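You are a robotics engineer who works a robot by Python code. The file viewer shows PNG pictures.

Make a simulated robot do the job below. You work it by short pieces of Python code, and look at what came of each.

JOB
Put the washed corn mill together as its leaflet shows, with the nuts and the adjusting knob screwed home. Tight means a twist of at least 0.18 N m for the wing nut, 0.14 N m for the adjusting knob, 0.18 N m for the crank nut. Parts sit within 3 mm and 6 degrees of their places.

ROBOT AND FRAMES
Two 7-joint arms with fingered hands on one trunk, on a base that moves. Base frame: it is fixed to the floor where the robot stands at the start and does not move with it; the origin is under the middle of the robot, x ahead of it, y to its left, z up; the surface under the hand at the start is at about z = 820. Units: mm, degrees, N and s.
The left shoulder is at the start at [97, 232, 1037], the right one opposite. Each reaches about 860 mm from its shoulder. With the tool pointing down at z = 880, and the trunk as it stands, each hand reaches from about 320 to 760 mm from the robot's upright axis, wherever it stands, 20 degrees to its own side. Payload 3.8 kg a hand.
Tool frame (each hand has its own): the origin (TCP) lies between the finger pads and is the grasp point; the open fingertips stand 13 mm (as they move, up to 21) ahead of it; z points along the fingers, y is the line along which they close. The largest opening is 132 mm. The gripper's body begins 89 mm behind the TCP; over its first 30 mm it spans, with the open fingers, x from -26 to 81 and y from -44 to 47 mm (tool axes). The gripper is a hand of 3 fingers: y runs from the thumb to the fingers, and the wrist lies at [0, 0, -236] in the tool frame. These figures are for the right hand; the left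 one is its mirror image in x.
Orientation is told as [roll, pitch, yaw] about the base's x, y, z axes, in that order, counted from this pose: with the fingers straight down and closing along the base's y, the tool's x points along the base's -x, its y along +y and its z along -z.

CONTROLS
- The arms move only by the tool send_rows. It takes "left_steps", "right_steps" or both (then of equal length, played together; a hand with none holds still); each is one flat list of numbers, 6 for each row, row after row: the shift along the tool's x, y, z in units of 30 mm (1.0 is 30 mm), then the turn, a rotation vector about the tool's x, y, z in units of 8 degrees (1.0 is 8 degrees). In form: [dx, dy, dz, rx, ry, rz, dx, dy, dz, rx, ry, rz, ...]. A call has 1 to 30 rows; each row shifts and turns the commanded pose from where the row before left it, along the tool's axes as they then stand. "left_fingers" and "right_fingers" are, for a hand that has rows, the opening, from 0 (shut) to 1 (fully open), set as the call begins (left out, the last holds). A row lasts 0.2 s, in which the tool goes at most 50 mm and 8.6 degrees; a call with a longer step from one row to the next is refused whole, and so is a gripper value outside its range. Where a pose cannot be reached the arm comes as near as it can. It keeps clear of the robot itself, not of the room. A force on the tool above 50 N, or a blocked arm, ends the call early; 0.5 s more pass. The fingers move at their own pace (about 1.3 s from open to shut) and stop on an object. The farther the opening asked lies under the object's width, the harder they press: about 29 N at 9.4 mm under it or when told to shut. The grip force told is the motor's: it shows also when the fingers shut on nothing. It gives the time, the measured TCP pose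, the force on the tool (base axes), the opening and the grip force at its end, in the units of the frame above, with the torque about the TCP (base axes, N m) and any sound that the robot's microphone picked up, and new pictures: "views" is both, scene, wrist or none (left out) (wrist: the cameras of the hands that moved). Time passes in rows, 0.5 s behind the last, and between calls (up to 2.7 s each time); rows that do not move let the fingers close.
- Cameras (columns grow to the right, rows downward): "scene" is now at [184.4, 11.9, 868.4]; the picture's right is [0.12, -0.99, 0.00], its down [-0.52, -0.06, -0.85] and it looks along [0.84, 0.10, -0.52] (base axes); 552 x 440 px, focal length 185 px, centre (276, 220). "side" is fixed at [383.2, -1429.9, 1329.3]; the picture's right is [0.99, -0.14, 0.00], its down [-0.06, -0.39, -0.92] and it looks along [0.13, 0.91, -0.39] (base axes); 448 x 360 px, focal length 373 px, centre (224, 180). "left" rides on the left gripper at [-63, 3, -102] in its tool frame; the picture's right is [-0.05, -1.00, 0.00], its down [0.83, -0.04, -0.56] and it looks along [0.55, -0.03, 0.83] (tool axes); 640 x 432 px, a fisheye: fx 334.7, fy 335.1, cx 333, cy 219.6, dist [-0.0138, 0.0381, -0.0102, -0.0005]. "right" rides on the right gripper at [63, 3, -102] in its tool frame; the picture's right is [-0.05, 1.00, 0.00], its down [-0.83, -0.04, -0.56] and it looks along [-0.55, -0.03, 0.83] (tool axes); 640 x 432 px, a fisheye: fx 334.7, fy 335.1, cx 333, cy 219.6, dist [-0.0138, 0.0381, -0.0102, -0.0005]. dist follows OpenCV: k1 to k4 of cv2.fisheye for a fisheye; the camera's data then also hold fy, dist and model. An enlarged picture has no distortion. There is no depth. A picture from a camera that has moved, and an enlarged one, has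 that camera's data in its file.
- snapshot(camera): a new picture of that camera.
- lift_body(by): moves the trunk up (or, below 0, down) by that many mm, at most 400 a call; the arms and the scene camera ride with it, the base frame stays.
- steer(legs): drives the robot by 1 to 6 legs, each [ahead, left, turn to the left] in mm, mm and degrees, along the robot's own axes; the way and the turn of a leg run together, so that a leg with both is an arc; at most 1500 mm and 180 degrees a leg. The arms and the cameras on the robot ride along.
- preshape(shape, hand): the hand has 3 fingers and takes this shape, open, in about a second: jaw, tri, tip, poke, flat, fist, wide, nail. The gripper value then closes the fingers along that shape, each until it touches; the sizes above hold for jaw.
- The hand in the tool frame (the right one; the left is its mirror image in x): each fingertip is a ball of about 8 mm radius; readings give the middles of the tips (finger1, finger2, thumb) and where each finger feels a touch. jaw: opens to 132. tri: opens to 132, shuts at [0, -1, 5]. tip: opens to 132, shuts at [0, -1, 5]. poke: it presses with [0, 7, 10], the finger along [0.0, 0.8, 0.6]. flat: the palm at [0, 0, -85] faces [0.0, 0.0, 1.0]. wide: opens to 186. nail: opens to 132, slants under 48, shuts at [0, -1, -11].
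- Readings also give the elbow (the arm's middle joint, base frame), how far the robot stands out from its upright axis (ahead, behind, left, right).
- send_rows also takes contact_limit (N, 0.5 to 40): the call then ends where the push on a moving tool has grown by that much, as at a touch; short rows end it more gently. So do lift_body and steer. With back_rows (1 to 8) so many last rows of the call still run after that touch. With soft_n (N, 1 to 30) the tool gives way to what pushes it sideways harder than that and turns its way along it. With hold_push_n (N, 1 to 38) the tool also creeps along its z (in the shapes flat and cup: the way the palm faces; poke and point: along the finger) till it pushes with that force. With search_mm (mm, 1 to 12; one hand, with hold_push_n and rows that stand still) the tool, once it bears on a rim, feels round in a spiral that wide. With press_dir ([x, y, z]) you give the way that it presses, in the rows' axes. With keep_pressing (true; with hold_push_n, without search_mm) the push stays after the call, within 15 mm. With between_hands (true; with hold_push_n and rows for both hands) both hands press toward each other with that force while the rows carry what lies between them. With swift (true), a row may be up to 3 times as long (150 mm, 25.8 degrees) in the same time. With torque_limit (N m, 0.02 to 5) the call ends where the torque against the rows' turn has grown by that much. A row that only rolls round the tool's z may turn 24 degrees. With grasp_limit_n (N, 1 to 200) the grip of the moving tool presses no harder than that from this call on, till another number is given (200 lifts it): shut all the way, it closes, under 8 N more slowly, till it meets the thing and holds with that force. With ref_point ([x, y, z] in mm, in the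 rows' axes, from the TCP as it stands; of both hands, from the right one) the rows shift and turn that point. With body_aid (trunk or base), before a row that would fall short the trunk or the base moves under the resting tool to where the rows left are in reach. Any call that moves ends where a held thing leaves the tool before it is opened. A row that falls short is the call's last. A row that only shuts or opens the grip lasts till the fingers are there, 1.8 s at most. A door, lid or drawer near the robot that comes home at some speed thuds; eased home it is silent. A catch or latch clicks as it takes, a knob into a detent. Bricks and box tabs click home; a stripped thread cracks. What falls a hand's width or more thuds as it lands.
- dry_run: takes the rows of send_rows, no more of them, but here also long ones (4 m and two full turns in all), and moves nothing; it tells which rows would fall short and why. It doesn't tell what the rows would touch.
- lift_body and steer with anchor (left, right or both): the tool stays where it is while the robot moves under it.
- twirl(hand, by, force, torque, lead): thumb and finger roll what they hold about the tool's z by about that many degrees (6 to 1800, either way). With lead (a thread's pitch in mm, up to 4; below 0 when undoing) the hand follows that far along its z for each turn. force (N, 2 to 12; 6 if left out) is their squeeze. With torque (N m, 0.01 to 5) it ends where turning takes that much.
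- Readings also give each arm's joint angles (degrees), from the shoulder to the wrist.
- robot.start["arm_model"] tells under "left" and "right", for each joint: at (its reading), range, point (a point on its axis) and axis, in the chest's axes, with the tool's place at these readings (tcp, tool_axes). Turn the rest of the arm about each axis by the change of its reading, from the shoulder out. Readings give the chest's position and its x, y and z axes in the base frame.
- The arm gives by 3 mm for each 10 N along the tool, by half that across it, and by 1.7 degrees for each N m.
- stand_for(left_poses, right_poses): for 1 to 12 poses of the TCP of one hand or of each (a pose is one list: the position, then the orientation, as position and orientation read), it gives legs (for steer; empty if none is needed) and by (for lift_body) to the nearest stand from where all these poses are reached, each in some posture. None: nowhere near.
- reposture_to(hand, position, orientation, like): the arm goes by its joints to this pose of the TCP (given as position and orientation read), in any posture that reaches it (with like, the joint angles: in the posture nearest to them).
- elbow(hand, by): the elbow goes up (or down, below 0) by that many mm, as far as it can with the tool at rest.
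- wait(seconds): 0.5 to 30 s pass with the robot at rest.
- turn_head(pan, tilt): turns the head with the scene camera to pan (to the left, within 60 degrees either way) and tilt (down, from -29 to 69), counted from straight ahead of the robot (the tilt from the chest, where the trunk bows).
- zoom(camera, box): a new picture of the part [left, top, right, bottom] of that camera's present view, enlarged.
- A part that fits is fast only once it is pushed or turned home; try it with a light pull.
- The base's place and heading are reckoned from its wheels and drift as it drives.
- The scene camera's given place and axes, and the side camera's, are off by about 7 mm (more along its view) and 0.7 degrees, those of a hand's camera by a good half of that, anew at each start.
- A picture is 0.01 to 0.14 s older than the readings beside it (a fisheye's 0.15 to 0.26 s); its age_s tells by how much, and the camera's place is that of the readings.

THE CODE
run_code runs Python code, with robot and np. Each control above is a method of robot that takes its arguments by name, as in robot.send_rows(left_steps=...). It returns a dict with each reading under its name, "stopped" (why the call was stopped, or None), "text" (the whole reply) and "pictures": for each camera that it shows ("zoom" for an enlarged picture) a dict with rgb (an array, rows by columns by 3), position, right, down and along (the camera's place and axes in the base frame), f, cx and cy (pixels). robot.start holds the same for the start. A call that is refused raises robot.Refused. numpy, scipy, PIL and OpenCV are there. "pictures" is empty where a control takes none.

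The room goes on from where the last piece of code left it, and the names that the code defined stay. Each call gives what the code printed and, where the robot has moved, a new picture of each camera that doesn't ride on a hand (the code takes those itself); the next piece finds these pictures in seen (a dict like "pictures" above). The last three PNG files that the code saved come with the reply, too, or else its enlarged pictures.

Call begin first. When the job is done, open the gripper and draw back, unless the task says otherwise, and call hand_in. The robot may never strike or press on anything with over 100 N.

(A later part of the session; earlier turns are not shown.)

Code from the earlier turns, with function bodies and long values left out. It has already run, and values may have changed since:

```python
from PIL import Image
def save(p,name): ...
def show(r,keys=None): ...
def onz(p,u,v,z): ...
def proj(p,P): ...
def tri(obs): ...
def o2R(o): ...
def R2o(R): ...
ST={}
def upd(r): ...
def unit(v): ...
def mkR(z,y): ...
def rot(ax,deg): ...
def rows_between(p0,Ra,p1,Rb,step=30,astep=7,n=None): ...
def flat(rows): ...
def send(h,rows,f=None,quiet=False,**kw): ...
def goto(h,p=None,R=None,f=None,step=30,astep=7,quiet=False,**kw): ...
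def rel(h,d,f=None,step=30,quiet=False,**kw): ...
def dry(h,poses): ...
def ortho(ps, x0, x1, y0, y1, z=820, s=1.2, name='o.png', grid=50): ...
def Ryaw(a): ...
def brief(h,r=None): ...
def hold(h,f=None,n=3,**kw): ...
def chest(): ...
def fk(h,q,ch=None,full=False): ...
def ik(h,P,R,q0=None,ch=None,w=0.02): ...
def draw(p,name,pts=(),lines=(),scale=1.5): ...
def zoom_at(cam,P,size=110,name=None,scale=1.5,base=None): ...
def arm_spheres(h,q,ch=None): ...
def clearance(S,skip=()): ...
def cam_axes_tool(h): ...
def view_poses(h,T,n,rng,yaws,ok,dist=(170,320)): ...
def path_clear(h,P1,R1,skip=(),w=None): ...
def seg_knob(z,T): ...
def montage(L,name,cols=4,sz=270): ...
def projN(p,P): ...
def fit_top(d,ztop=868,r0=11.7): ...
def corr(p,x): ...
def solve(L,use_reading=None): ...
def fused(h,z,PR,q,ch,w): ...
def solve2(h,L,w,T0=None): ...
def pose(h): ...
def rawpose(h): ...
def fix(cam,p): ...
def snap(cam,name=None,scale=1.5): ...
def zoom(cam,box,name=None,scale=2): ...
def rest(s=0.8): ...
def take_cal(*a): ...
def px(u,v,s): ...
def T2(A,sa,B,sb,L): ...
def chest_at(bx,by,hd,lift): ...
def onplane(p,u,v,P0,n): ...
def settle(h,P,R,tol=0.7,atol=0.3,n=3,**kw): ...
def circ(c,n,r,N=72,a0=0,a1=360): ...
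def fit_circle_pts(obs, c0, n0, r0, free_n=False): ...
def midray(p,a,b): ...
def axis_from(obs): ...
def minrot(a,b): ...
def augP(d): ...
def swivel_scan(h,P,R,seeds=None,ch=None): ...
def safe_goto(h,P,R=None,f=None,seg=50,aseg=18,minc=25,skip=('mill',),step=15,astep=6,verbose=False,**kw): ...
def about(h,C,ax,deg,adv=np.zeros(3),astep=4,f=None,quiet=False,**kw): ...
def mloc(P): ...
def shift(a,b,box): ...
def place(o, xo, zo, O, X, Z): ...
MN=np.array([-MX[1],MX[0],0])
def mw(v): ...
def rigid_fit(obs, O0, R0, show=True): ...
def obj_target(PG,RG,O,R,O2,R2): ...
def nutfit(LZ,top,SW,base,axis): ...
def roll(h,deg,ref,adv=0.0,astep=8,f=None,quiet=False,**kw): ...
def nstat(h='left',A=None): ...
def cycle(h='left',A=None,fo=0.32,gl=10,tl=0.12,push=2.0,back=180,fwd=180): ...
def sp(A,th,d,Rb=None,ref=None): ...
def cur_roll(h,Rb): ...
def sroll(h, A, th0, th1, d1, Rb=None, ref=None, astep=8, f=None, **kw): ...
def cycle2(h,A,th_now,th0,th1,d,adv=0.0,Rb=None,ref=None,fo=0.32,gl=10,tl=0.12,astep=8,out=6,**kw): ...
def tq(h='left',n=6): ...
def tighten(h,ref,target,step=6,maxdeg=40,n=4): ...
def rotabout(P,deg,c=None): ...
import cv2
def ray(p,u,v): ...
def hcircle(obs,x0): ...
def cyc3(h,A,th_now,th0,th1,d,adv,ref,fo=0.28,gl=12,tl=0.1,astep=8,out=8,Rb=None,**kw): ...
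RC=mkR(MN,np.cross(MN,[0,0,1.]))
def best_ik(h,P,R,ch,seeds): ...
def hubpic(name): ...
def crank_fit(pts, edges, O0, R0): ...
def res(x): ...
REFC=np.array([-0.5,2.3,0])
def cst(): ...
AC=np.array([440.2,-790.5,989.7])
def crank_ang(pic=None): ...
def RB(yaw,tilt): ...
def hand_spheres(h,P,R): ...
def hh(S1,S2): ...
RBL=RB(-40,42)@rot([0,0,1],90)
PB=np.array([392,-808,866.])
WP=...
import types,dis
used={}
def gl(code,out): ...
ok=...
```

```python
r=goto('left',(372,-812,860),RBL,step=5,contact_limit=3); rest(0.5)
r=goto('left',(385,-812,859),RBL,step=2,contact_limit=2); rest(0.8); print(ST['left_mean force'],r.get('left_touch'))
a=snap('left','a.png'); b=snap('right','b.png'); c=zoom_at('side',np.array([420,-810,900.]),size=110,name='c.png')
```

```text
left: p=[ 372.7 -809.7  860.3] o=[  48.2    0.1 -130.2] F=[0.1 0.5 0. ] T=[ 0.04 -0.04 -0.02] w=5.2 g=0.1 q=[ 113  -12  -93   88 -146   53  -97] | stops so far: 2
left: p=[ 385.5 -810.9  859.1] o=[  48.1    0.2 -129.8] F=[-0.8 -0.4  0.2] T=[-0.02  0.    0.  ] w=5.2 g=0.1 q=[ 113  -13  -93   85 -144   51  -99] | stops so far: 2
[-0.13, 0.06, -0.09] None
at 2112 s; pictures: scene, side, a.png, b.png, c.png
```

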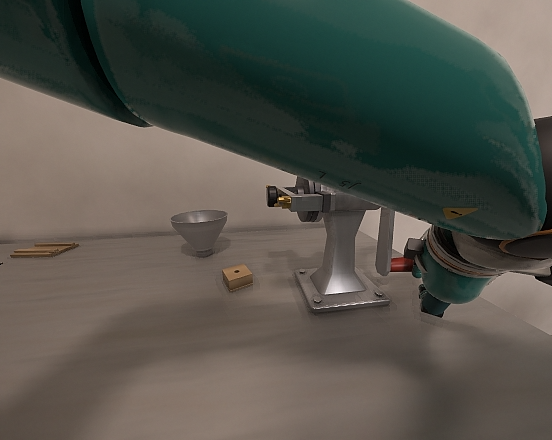

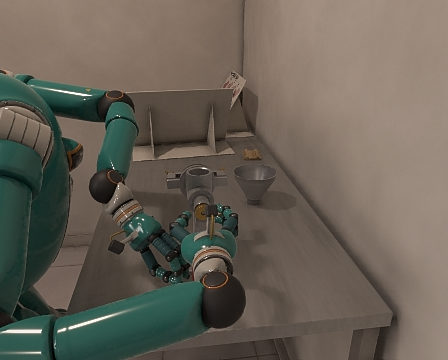

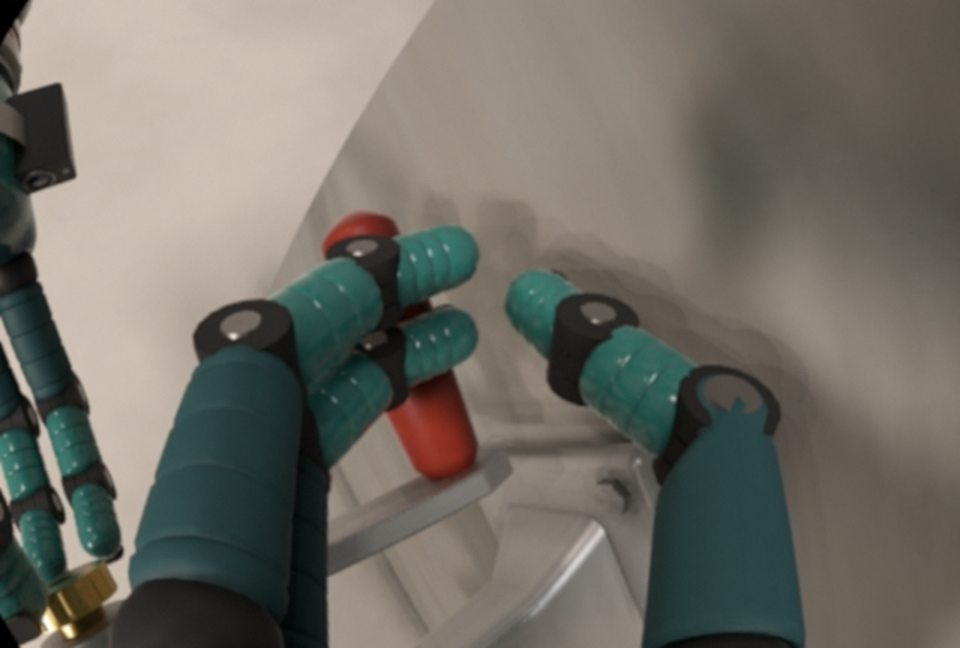

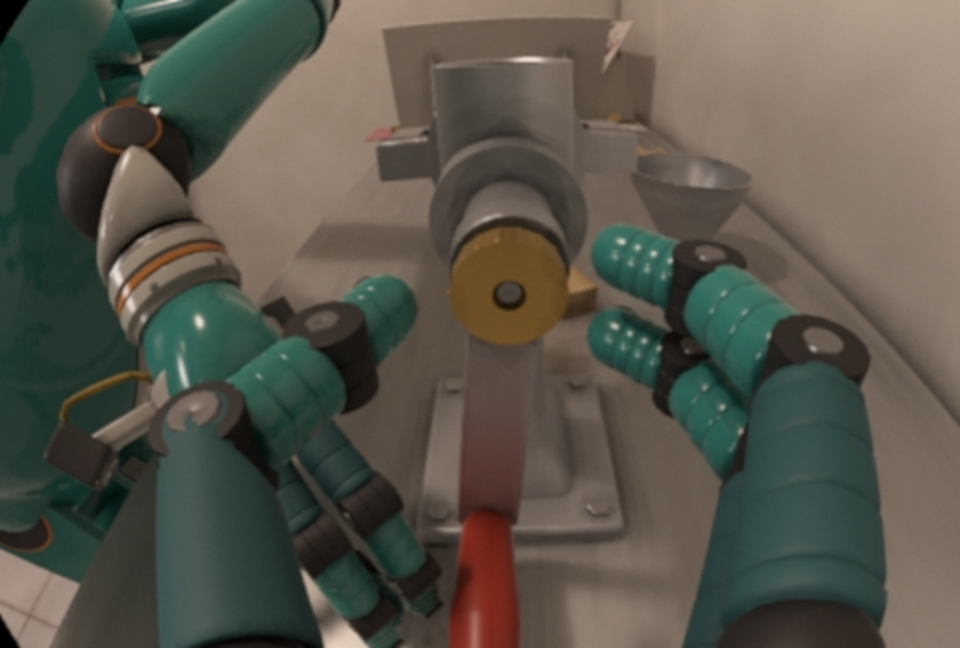

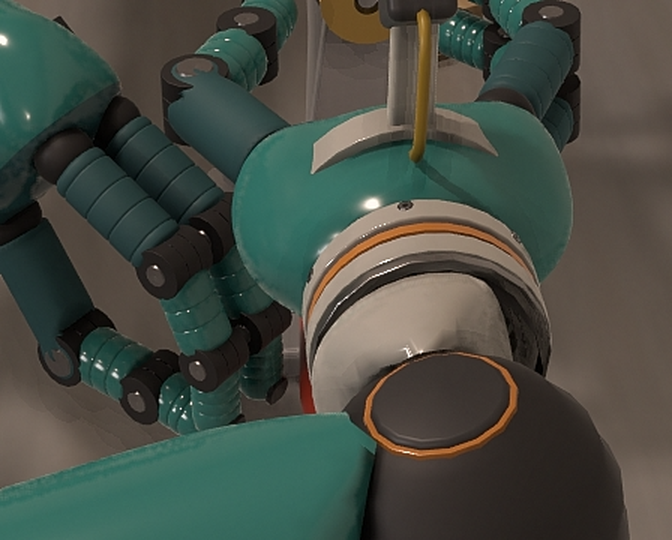

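```python
r=rel('left',[5,0,0],step=1.5,contact_limit=2,quiet=True); rest(0.5)
P_,R_=sp(AC,-12,0.2,RC,REFC)
r=sroll('right',AC,0,-12,8,RC,REFC,contact_limit=5); rest(0.5)
r=goto('right',P_,R_,step=2,contact_limit=5,quiet=True); rest(0.5); settle('right',P_,R_,tol=0.6,atol=0.8,n=2)
r=hold('right',f=0.0,n=5,grasp_limit_n=20,quiet=True); rest(0.5); cst(); print(r.get('right_touch'))
def step_nut(deg):
    r=roll('right',deg,REFC,adv=deg/360*1.25,astep=2.5,quiet=True,torque_limit=0.15)
    v=[];f=[]
    for i in range(4):
        rr=upd(robot.wait(seconds=0.5)); v.append(pose('right')[1][:,2]@np.array(rr['right_ft_torque'])); f.append(rr['left_mean force'])
    print('roll %.1f'%cur_roll('right',RC),'Tz %.3f'%np.mean(v),'FR',np.round(ST['right_mean force'],1),'FL',np.round(np.mean(f,0),2),'w',ST['right_gripper_width'],'stop' if r['stopped'] else '',r.get('heard') or '')
    return -np.mean(v)
for i in range(9):
    t_=step_nut(8)
    if t_>0.14: break
a=snap('left','a.png'); b=snap('right','b.png')
```

```text
err [-0.22  0.44 -0.58] [ 0.02 -0.14 -0.14]
  roll -12.2 d -0.39 lat [ 0.2  0.  -0.5] F [ 0.2 -0.7  1. ] w 21.7 g 20.3 Tz -0.021
[[8.7, 15.2, 4.8], [-8.0, 13.7, 4.7], [1.1, -12.3, 3.1]]
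roll -4.1 Tz -0.043 FR [ 0.1  2.5 -0.1] FL [-0.1   0.12  0.06] w 21.5  
roll 3.7 Tz -0.063 FR [-0.4  0.1  0.7] FL [-0.14 -0.02 -0.23] w 21.2  
roll 11.9 Tz -0.037 FR [-2.8  0.6 -0.4] FL [-0.24 -0.18 -0.06] w 21.2  
roll 19.8 Tz -0.029 FR [-2.2  2.2 -0. ] FL [-0.03 -0.    0.07] w 20.9  
roll 27.9 Tz -0.049 FR [-2.1  2.1 -0.4] FL [ 0.1  -0.05  0.02] w 20.9  
roll 36.0 Tz -0.020 FR [-2.1  2.8 -2.8] FL [-0.07  0.02 -0.12] w 21.1  
roll 43.8 Tz -0.045 FR [-1.1  2.7 -2.5] FL [-0.02  0.13 -0.03] w 21.0  
roll 51.8 Tz -0.034 FR [-0.5  0.9 -4.7] FL [ 0.11 -0.08 -0.01] w 21.0  
roll 59.8 Tz -0.031 FR [-2.9  0.2 -1.9] FL [ 0.04 -0.01  0.01] w 21.1
at 2150 s; pictures: scene, side, a.png, b.png
```

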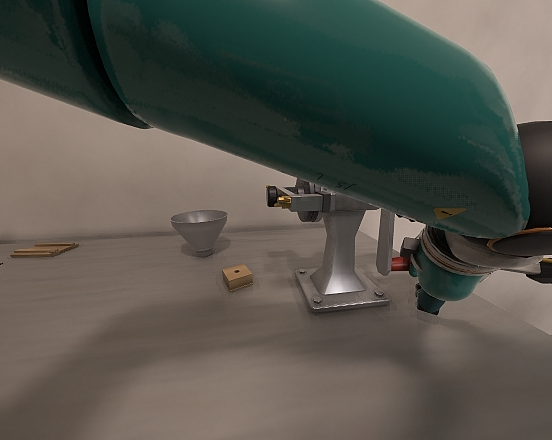

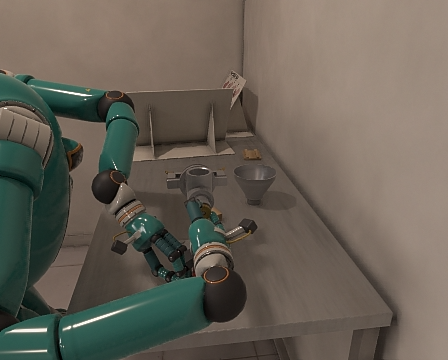

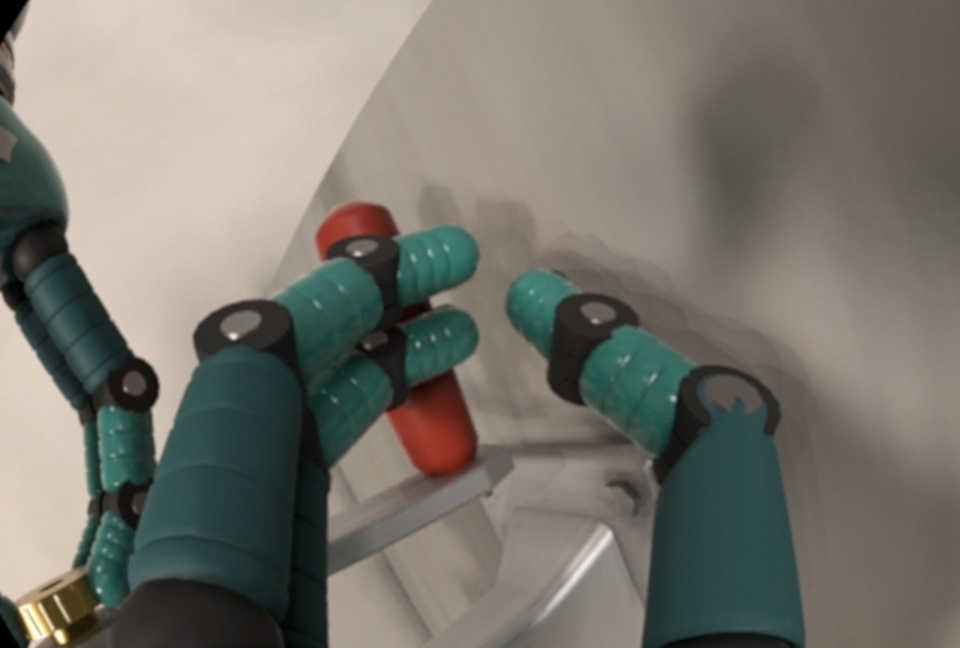

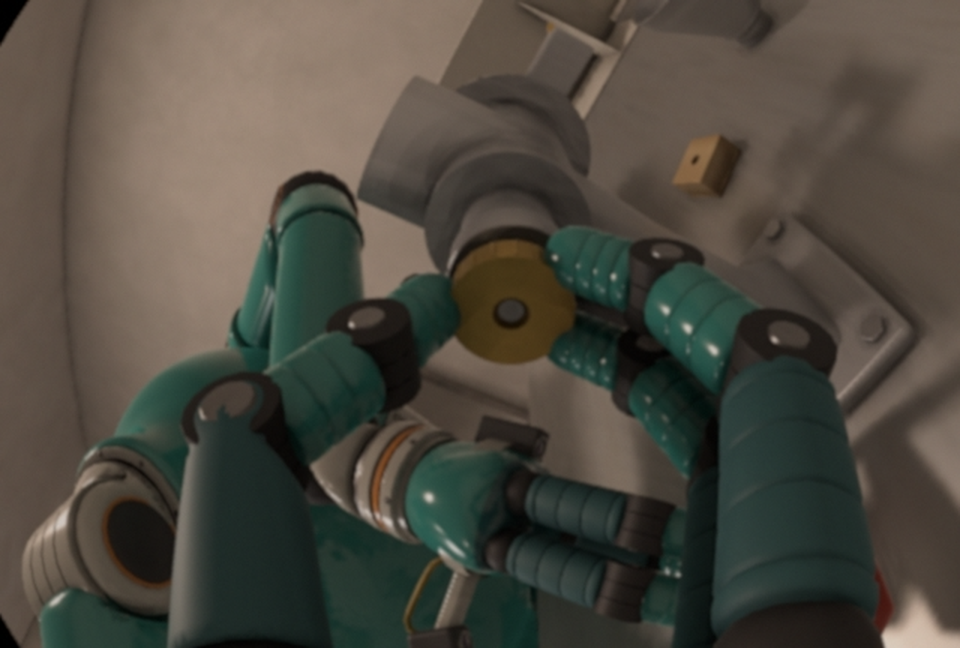

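```python
TOT=1429
hold('right',f=0.30,n=4,quiet=True); rel('right',-MN*6,step=3,quiet=True); rest(0.5)
P_,R_=sp(AC,-20,0.8,RC,REFC)
r=sroll('right',AC,60,-20,7,RC,REFC,contact_limit=5); rest(0.5); print(r['stopped'])
r=goto('right',P_,R_,step=2,contact_limit=5,quiet=True); rest(0.5); settle('right',P_,R_,tol=0.6,atol=0.8,n=2)
r=hold('right',f=0.0,n=5,grasp_limit_n=20,quiet=True); rest(0.5); cst(); print(r.get('right_touch'))
for i in range(9):
    t_=step_nut(6)
    if t_>0.14: break
a=snap('left','a.png'); b=snap('right','b.png')
```

```text
None
err [-0.28 -0.11 -0.01] [-0.03  0.2  -0.1 ]
  roll -19.9 d 0.78 lat [ 0.   0.  -0.2] F [0.2 0.4 0.1] w 22.0 g 19.3 Tz -0.020
[[8.4, 12.6, 4.5], [-9.1, 12.7, 5.3], [2.4, -12.5, 3.9]]
roll -14.0 Tz -0.022 FR [-0.4  0.4  0.3] FL [-0.13 -0.05  0.06] w 22.0  
roll -8.2 Tz -0.019 FR [-0.1  0.3  0.1] FL [ 0.   -0.08  0.04] w 22.0  
roll -2.3 Tz -0.017 FR [2.  1.8 0. ] FL [-0.01 -0.04  0.11] w 22.1  
roll 4.0 Tz -0.027 FR [0.3 2.6 0. ] FL [ 0.07 -0.04  0.04] w 22.1  
roll 9.6 Tz -0.027 FR [-2.   2.3 -1. ] FL [ 0.04 -0.06  0.08] w 22.1  
roll 15.7 Tz -0.047 FR [-0.4  2.2 -3.4] FL [-0.02 -0.1   0.09] w 22.2  
roll 21.7 Tz -0.035 FR [-0.2 -0.3 -0.1] FL [-0.1   0.01  0.02] w 22.2  
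roll 27.6 Tz -0.052 FR [ 0.1  2.1 -0.4] FL [ 0.03 -0.15  0.07] w 22.2  
roll 33.8 Tz -0.070 FR [-2.8  0.4 -1.3] FL [-0.28  0.03 -0.04] w 22.2
at 2186 s; pictures: scene, side, a.png, b.png
```

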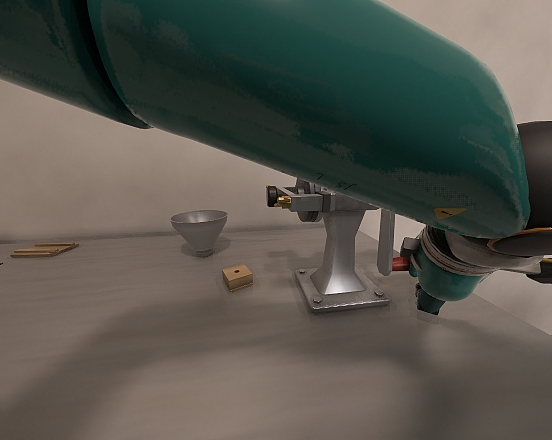

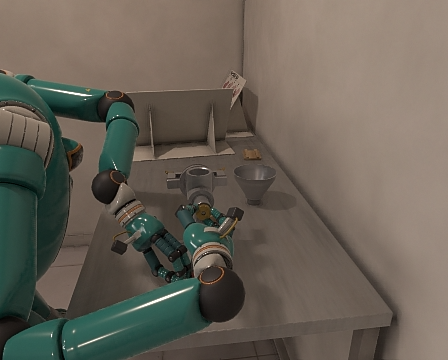

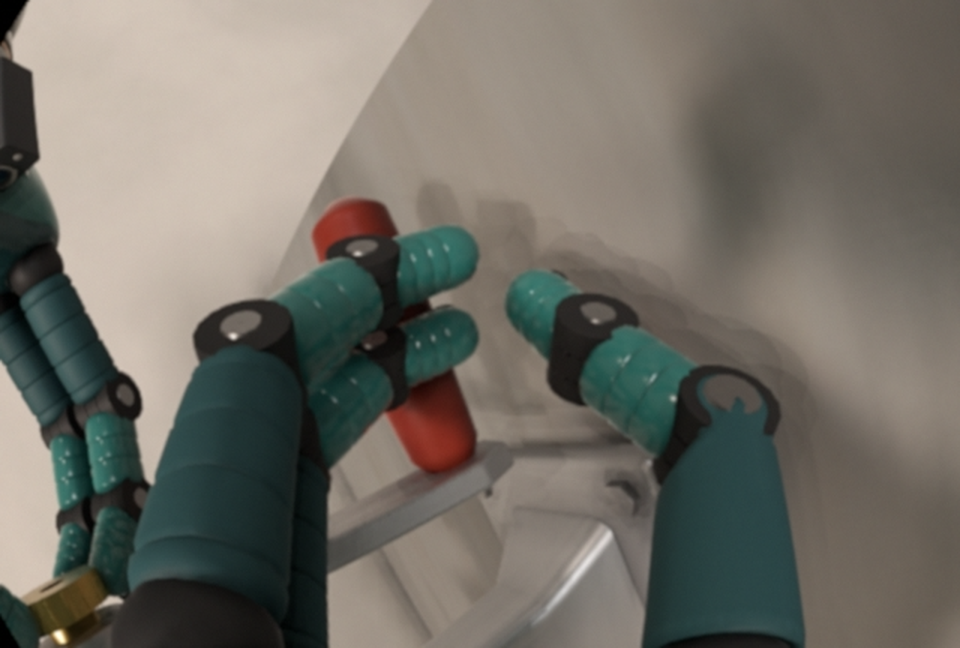

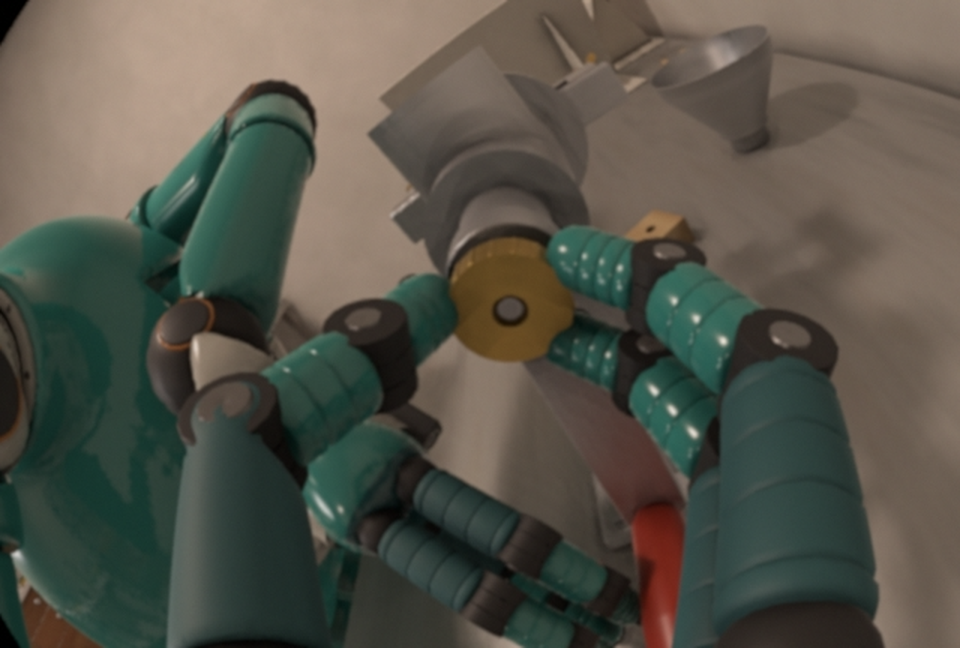

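```python
TOT+=54
hold('right',f=0.30,n=4,quiet=True); rel('right',-MN*6,step=3,quiet=True); rest(0.5)
P_,R_=sp(AC,-18,0.5,RC,REFC)
r=sroll('right',AC,34,-18,7,RC,REFC,contact_limit=5); rest(0.5); print(r['stopped'])
r=goto('right',P_,R_,step=2,contact_limit=5,quiet=True); rest(0.5); settle('right',P_,R_,tol=0.6,atol=0.8,n=2)
r=hold('right',f=0.0,n=5,grasp_limit_n=24,quiet=True); rest(0.5); cst(); print(r.get('right_touch'))
for i in range(14):
    t_=step_nut(4)
    if t_>0.26: break
a=snap('left','a.png'); b=snap('right','b.png')
```

```text
None
err [-0.18 -0.48 -0.13] [-0.03  0.21 -0.4 ]
  roll -17.8 d 0.56 lat [-0.4 -0.  -0.2] F [ 0.  -0.8  0.8] w 20.9 g 24.0 Tz -0.020
[[8.5, 15.3, 6.1], [-8.2, 12.9, 5.3], [0.8, -11.7, 4.2]]
roll -14.3 Tz -0.078 FR [-0.2  2.5 -0.1] FL [-0.4  -0.16 -0.29] w 20.9  
roll -9.8 Tz -0.060 FR [-0.3  2.9 -0.1] FL [-0.3  -0.04 -0.1 ] w 20.9  
roll -6.0 Tz -0.113 FR [ 0.3  2.3 -0. ] FL [-0.1  -0.02 -0.18] w 20.9  
roll -2.0 Tz -0.098 FR [-0.2  2.9 -0.1] FL [-0.49  0.07 -0.09] w 21.1  
roll 2.1 Tz -0.047 FR [-0.4  0.4 -2.7] FL [-0.16  0.06 -0.1 ] w 21.1  
roll 6.0 Tz -0.075 FR [-0.4  2.6 -2.8] FL [-0.24 -0.02 -0.01] w 21.1  
roll 10.1 Tz -0.050 FR [ 0.   2.8 -3.3] FL [-0.42  0.15 -0.25] w 21.1  
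roll 13.8 Tz -0.082 FR [-0.2  2.3 -3.2] FL [-0.62  0.32 -0.6 ] w 21.1  
roll 17.7 Tz -0.142 FR [-0.4  2.2 -3.2] FL [-1.05 -0.33 -0.5 ] w 21.1  
roll 21.8 Tz -0.175 FR [ 0.   2.9 -2.3] FL [-1.27  0.09 -0.28] w 21.1  
roll 25.6 Tz -0.202 FR [ 0.2  2.4 -3.4] FL [-1.44 -0.29 -0.26] w 21.1  
roll 29.6 Tz -0.192 FR [ 0.2  1.8 -2.6] FL [-1.6   0.18 -0.92] w 21.1  
roll 33.5 Tz -0.227 FR [-0.   2.7 -4.2] FL [-1.69 -0.05 -1.14] w 21.1  
roll 37.7 Tz -0.222 FR [ 0.2  2.3 -5. ] FL [-1.75  0.3  -1.01] w 21.1
at 2235 s; pictures: scene, side, a.png, b.png
```

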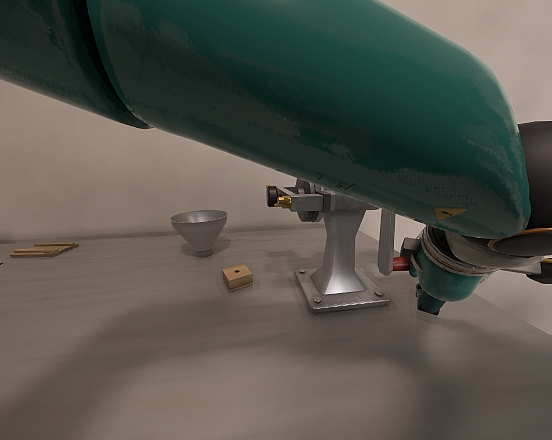

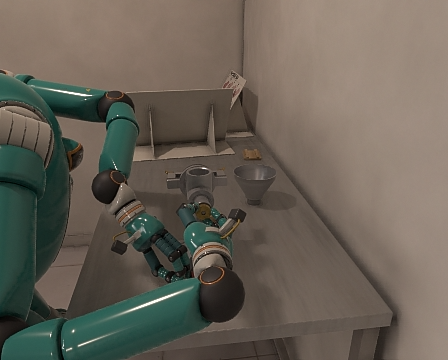

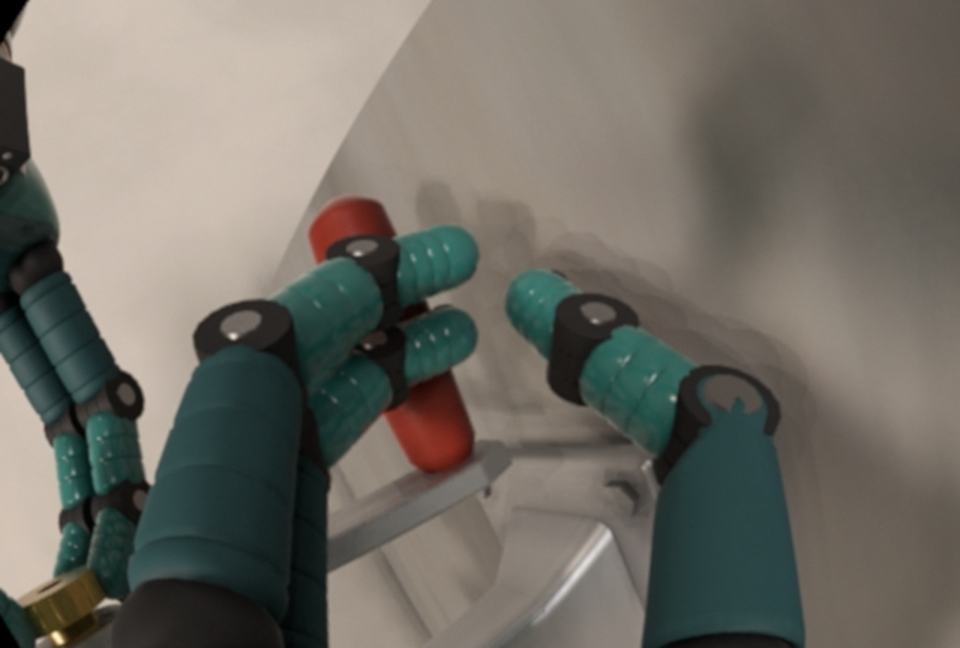

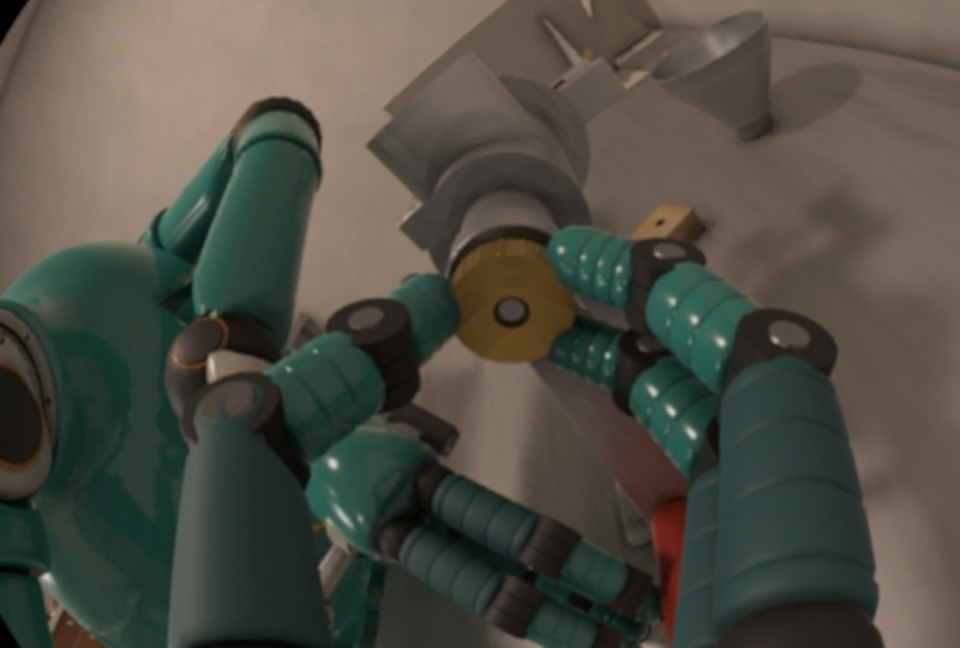

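```python
hold('right',f=0.30,n=4,quiet=True); rel('right',-MN*6,step=3,quiet=True); rest(0.5)
P_,R_=sp(AC,-15,0.0,RC,REFC)
r=sroll('right',AC,38,-15,7,RC,REFC,contact_limit=5); rest(0.5); print(r['stopped'])
r=goto('right',P_,R_,step=2,contact_limit=5,quiet=True); rest(0.5); settle('right',P_,R_,tol=0.6,atol=0.8,n=2)
r=hold('right',f=0.0,n=5,grasp_limit_n=200,quiet=True); rest(0.5); cst(); print(r.get('right_touch'))
z0=zoom('right',[280,140,400,260],'a.png',scale=1.0)
for i in range(8):
    t_=step_nut(4)
    if t_>0.285: break
z1=zoom('right',[280,140,400,260],'b.png',scale=1.0)
```

```text
None
err [ 0.1  -0.35 -0.43] [-0.05 -0.32  0.37]
  roll -15.4 d -0.10 lat [ 0.1  0.  -0.7] F [ 0.3 -0.2  1.5] w 21.2 g 28.6 Tz -0.020
[[8.3, 15.2, 7.2], [-8.2, 16.7, 12.0], [0.8, -11.9, 2.8]]
roll -11.5 Tz -0.168 FR [0.3 2.4 0.2] FL [-1.13 -0.15 -0.26] w 21.6  
roll -8.0 Tz -0.268 FR [ 1.   2.7 -0.4] FL [-1.83  0.2  -0.62] w 21.7  
roll -3.8 Tz -0.338 FR [1.4 2.6 0. ] FL [-2.47  0.3  -1.19] w 21.4
at 2253 s; pictures: scene, side, a.png, b.png
```

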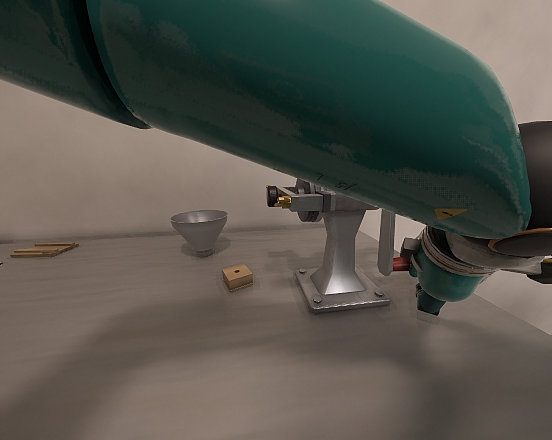

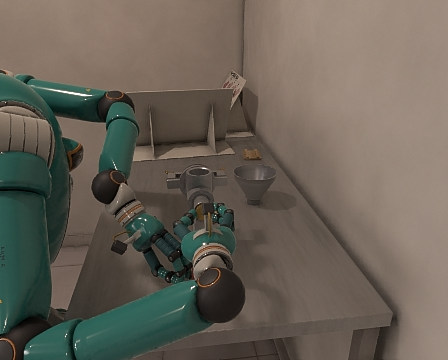

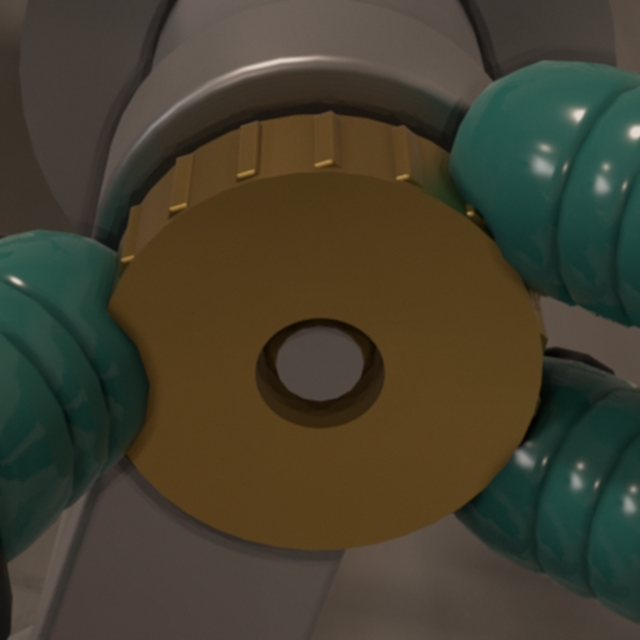

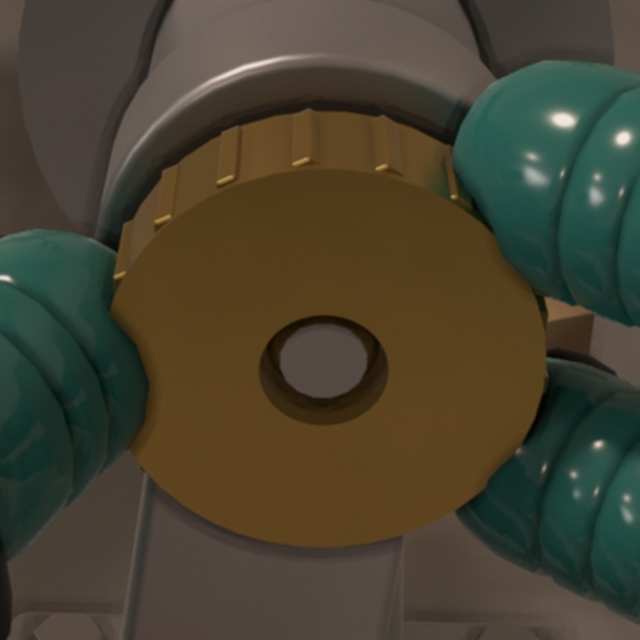

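```python
print(ST['right_touch'])
hold('right',f=0.30,n=4,quiet=True); rel('right',-MN*5,step=3,quiet=True); rest(0.5)
P_,R_=sp(AC,-8,1.9,RC,REFC)
r=goto('right',P_,R_,step=2,astep=2,contact_limit=5,quiet=True); rest(0.5); settle('right',P_,R_,tol=0.5,atol=0.8,n=3)
r=hold('right',f=0.0,n=5,grasp_limit_n=200,quiet=True); rest(0.5); cst(); print(r.get('right_touch'))
z0=zoom('right',[280,140,400,260],'a.png',scale=1.0)
for i in range(7):
    t_=step_nut(3); print(ST['right_touch'])
    if t_>0.28: break
z1=zoom('right',[280,140,400,260],'b.png',scale=1.0)
```

```text
[[9.2, 14.9, 7.1], [-7.0, 15.8, 11.8], [1.5, -12.3, 4.7]]
err [-0.64 -0.66 -0.08] [ 0.27 -0.07 -0.16]
  roll -8.2 d 2.33 lat [-0.2 -0.  -0.2] F [-0.5  0.2  1. ] w 20.9 g 29.3 Tz -0.101
[[8.4, 13.9, 4.8], [-8.6, 13.1, 5.1], [1.0, -12.6, 2.4]]
roll -5.6 Tz -0.163 FR [0.3 2.6 0.1] FL [-0.96 -0.23 -0.05] w 20.9  
[[8.1, 14.2, 4.9], [-9.3, 13.3, 5.3], [0.6, -13.1, 2.8]]
roll -2.5 Tz -0.240 FR [ 1.4  2.6 -0.2] FL [-1.51  0.36 -0.52] w 20.9  
[[9.4, 13.7, 5.9], [-9.0, 12.9, 5.2], [1.5, -13.6, 2.8]]
roll 0.3 Tz -0.263 FR [0.4 3.1 0.2] FL [-2.2   0.48 -1.52] w 20.9  
[[8.9, 14.1, 4.9], [-8.9, 12.9, 5.3], [0.8, -13.4, 2.8]]
roll 3.4 Tz -0.263 FR [0.8 2.6 0.1] FL [-1.98  0.67 -1.13] w 21.0  
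[[10.6, 12.9, 4.4], [-9.3, 12.7, 4.9], [0.4, -13.7, 2.9]]
roll 6.4 Tz -0.173 FR [1.  2.  2.1] FL [-1.49  0.14 -0.9 ] w 20.9  
[[10.3, 13.2, 4.3], [-10.8, 13.5, 4.5], [-1.3, -13.4, 4.2]]
roll 9.6 Tz -0.045 FR [3.3 2.4 4.1] FL [-0.05  0.25 -0.19] w 20.1  
[[9.3, 10.8, 5.1], [-9.8, 13.0, 4.4], [-1.8, -12.7, 2.8]]
roll 12.7 Tz -0.050 FR [4.  0.2 6.4] FL [-0.05  0.15  0.03] w 20.0  
[[8.6, 10.7, 4.9], [-10.0, 14.0, 5.0], [-1.0, -12.3, 3.4]]
at 2281 s; pictures: scene, side, a.png, b.png
```

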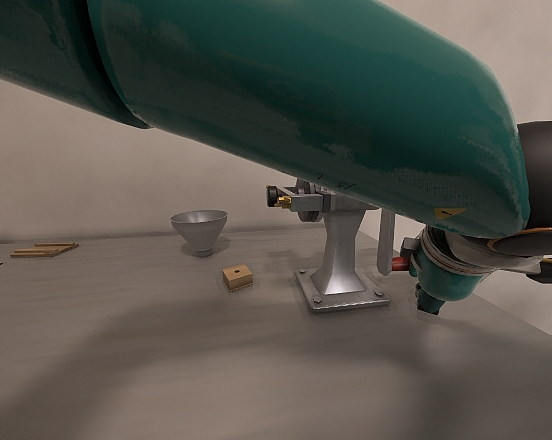

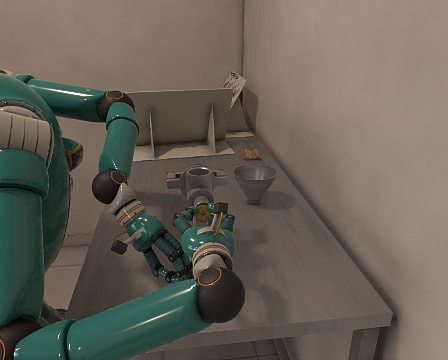

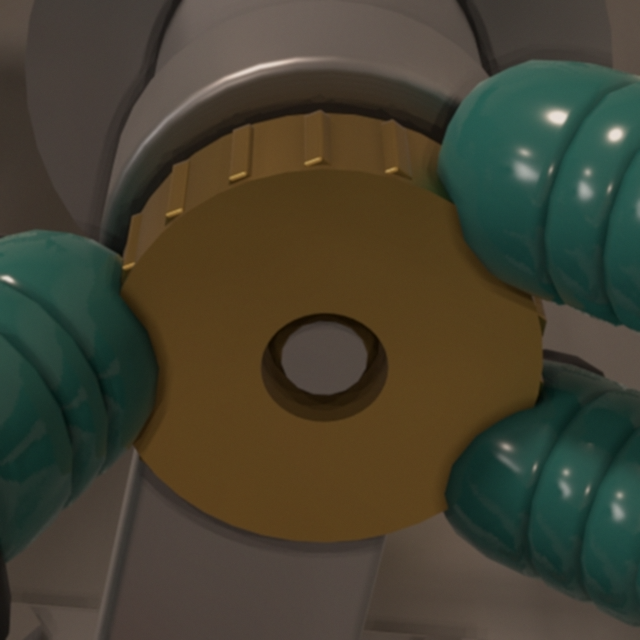

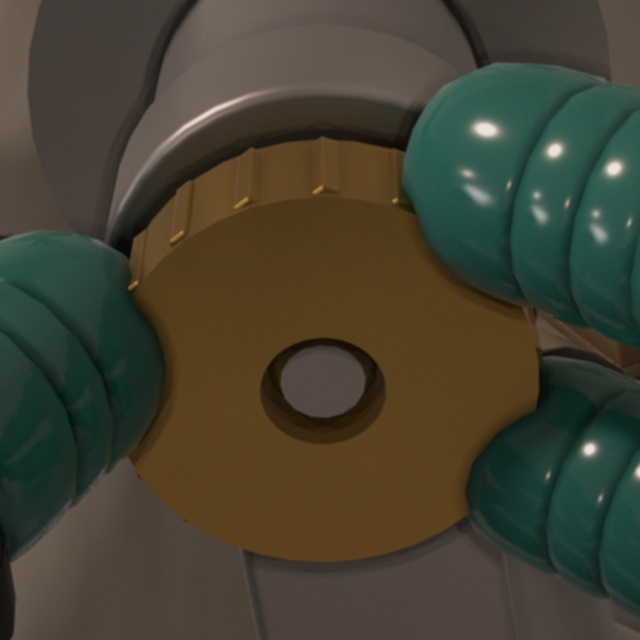

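```python
print('heard:',ST.get('heard'))
hold('right',f=0.30,n=4,quiet=True); rel('right',-MN*4,step=3,quiet=True); rest(0.5)
P_,R_=sp(AC,0,0.7,RC,REFC)
r=goto('right',P_,R_,step=2,astep=2,contact_limit=5,quiet=True); rest(0.5); settle('right',P_,R_,tol=0.4,atol=0.5,n=4)
zo=zoom('right',[280,140,400,260],'c.png',scale=1.0)
r=hold('right',f=0.0,n=5,grasp_limit_n=26,quiet=True); rest(0.5); cst(); print(r.get('right_touch'))
z0=zoom('right',[280,140,400,260],'a.png',scale=1.0)
for i in range(4):
    t_=step_nut(2.5); print(ST['right_touch'])
    if t_>0.21: break
z1=zoom('right',[280,140,400,260],'b.png',scale=1.0)
print('heard:',ST.get('heard'))
```

```text
heard: thud
err [-0.09  0.12  0.01] [ 0.04  0.05 -0.  ]
  roll -0.0 d 0.13 lat [0.  0.  0.2] F [0.1 0.  1.4] w 21.4 g 25.8 Tz -0.069
[[7.6, 13.9, 6.9], [-6.8, 15.7, 10.3], [1.3, -12.5, 3.2]]
roll 2.5 Tz -0.107 FR [ 0.5 -0.3  1. ] FL [-0.18 -0.11 -0.09] w 21.5  
[[8.1, 13.3, 7.3], [-7.7, 16.3, 11.4], [-0.4, -12.8, 3.1]]
roll 4.8 Tz -0.106 FR [0.3 0.3 3. ] FL [-0.43  0.05 -0.23] w 21.4  
[[7.8, 13.7, 7.9], [-7.5, 15.9, 10.1], [-1.2, -13.3, 3.4]]
roll 7.3 Tz -0.043 FR [ 1.3 -0.   6. ] FL [-0.03  0.09  0.  ] w 20.9  
[[7.2, 13.1, 8.8], [-8.9, 15.5, 8.6], [-2.1, -12.8, 2.7]]
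roll 9.7 Tz -0.073 FR [3.6 0.1 6. ] FL [-0.25 -0.03 -0.03] w 21.1  
[[8.0, 12.9, 9.4], [-9.5, 16.0, 9.2], [-1.8, -12.9, 2.7]]
heard: thud
at 2302 s; pictures: scene, side, c.png, a.png, b.png
```

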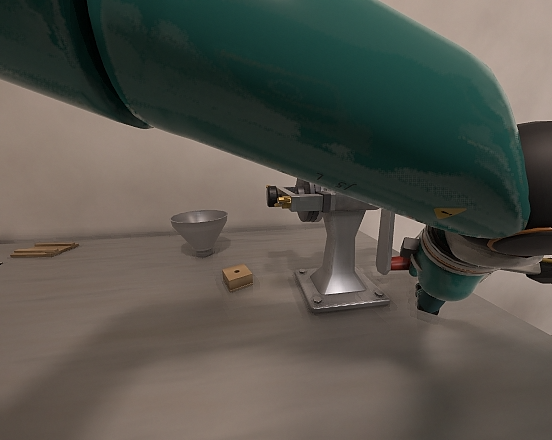

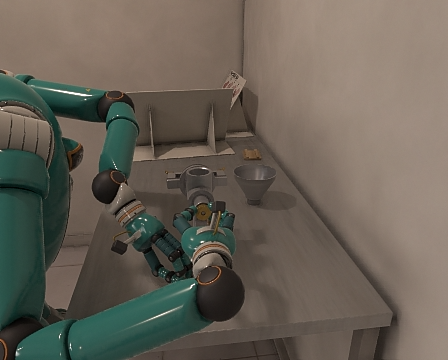

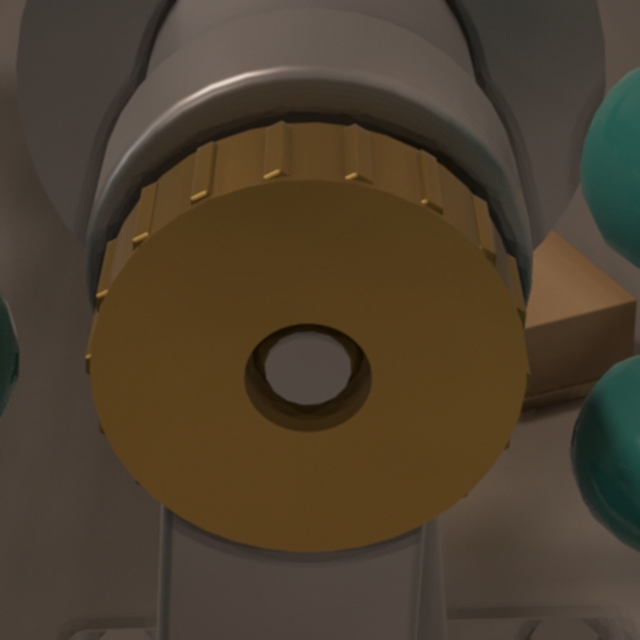

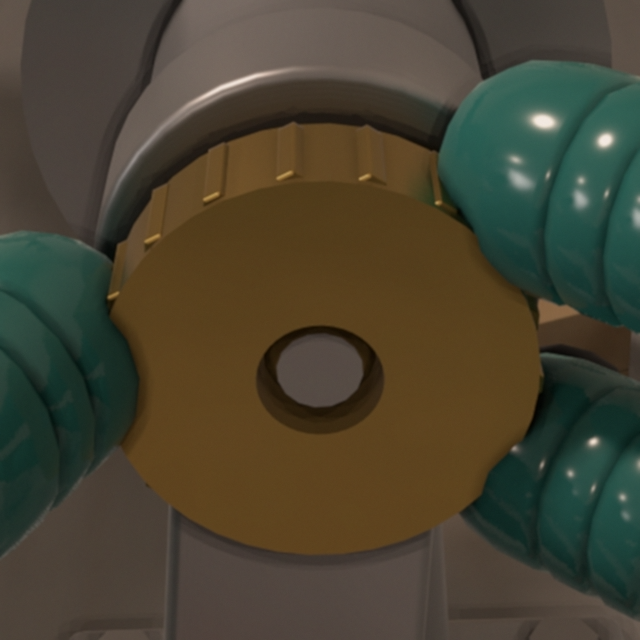

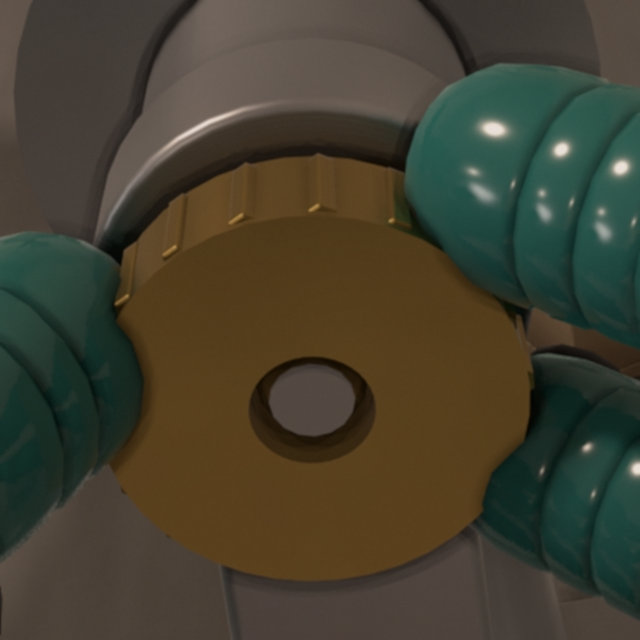

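```python
hold('right',f=0.30,n=4,quiet=True); rel('right',-MN*4,step=3,quiet=True); rest(0.5)
P_,R_=sp(AC,-12,1.0,RC,REFC)
r=goto('right',P_,R_,step=2,astep=4,contact_limit=5,quiet=True); rest(0.5); settle('right',P_,R_,tol=0.4,atol=0.5,n=4)
r=hold('right',f=0.0,n=5,grasp_limit_n=200,quiet=True); rest(0.5); cst(); print(r.get('right_touch'))
ims=[np.asarray(zoom('right',[280,140,400,260],None)['rgb'])]
for i in range(5):
    t_=step_nut(2); print('    ',ST['right_touch']); cst()
    ims.append(np.asarray(zoom('right',[280,140,400,260],None)['rgb']))
    if t_>0.25: break
def sheet(ims,name,cols=3,s=0.7):
    ims=[cv2.resize(i.astype('uint8'),None,fx=s,fy=s,interpolation=cv2.INTER_AREA) for i in ims]
    while len(ims)%cols: ims.append(np.zeros_like(ims[0]))
    Image.fromarray(np.vstack([np.hstack(ims[i:i+cols]) for i in range(0,len(ims),cols)])).save(name)
sheet(ims,'a.png'); print('heard:',ST.get('heard'))
```

```text
err [-0.06 -0.34 -0.63] [-0.15  0.3   0.41]
  roll -11.8 d 0.62 lat [-0.2 -0.  -0.5] F [ 0.  -0.9  2. ] w 21.7 g 28.8 Tz -0.060
[[8.3, 15.2, 4.3], [-7.4, 13.4, 5.1], [0.5, -12.2, 3.5]]
roll -10.0 Tz -0.106 FR [ 0.2  2.5 -0.2] FL [-0.21  0.2  -0.16] w 21.7  
     [[8.2, 14.5, 4.6], [-7.6, 12.1, 4.5], [1.5, -12.4, 3.2]]
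  roll -10.0 d 0.37 lat [-0.3 -0.  -0.5] F [-0.2  0.2  2.5] w 21.7 g 28.8 Tz -0.100
roll -8.2 Tz -0.180 FR [ 0.7  2.4 -0.5] FL [-1.15 -0.12 -0.53] w 21.7  
     [[7.4, 15.2, 4.2], [-10.6, 12.6, 4.4], [1.3, -12.0, 3.1]]
  roll -8.2 d 0.75 lat [-0.4 -0.  -0.5] F [-0.5  0.7  2.4] w 21.7 g 28.7 Tz -0.200
roll -6.4 Tz -0.278 FR [ 1.3  2.5 -0. ] FL [-2.08  0.01 -1.06] w 21.7  
     [[7.8, 15.3, 4.0], [-8.4, 12.9, 5.8], [0.6, -11.6, 3.2]]
  roll -6.4 d 0.51 lat [-0.3 -0.  -0.2] F [-0.   1.3  2.5] w 21.7 g 29.2 Tz -0.271
heard: thud
at 2320 s; pictures: scene, side, a.png
```

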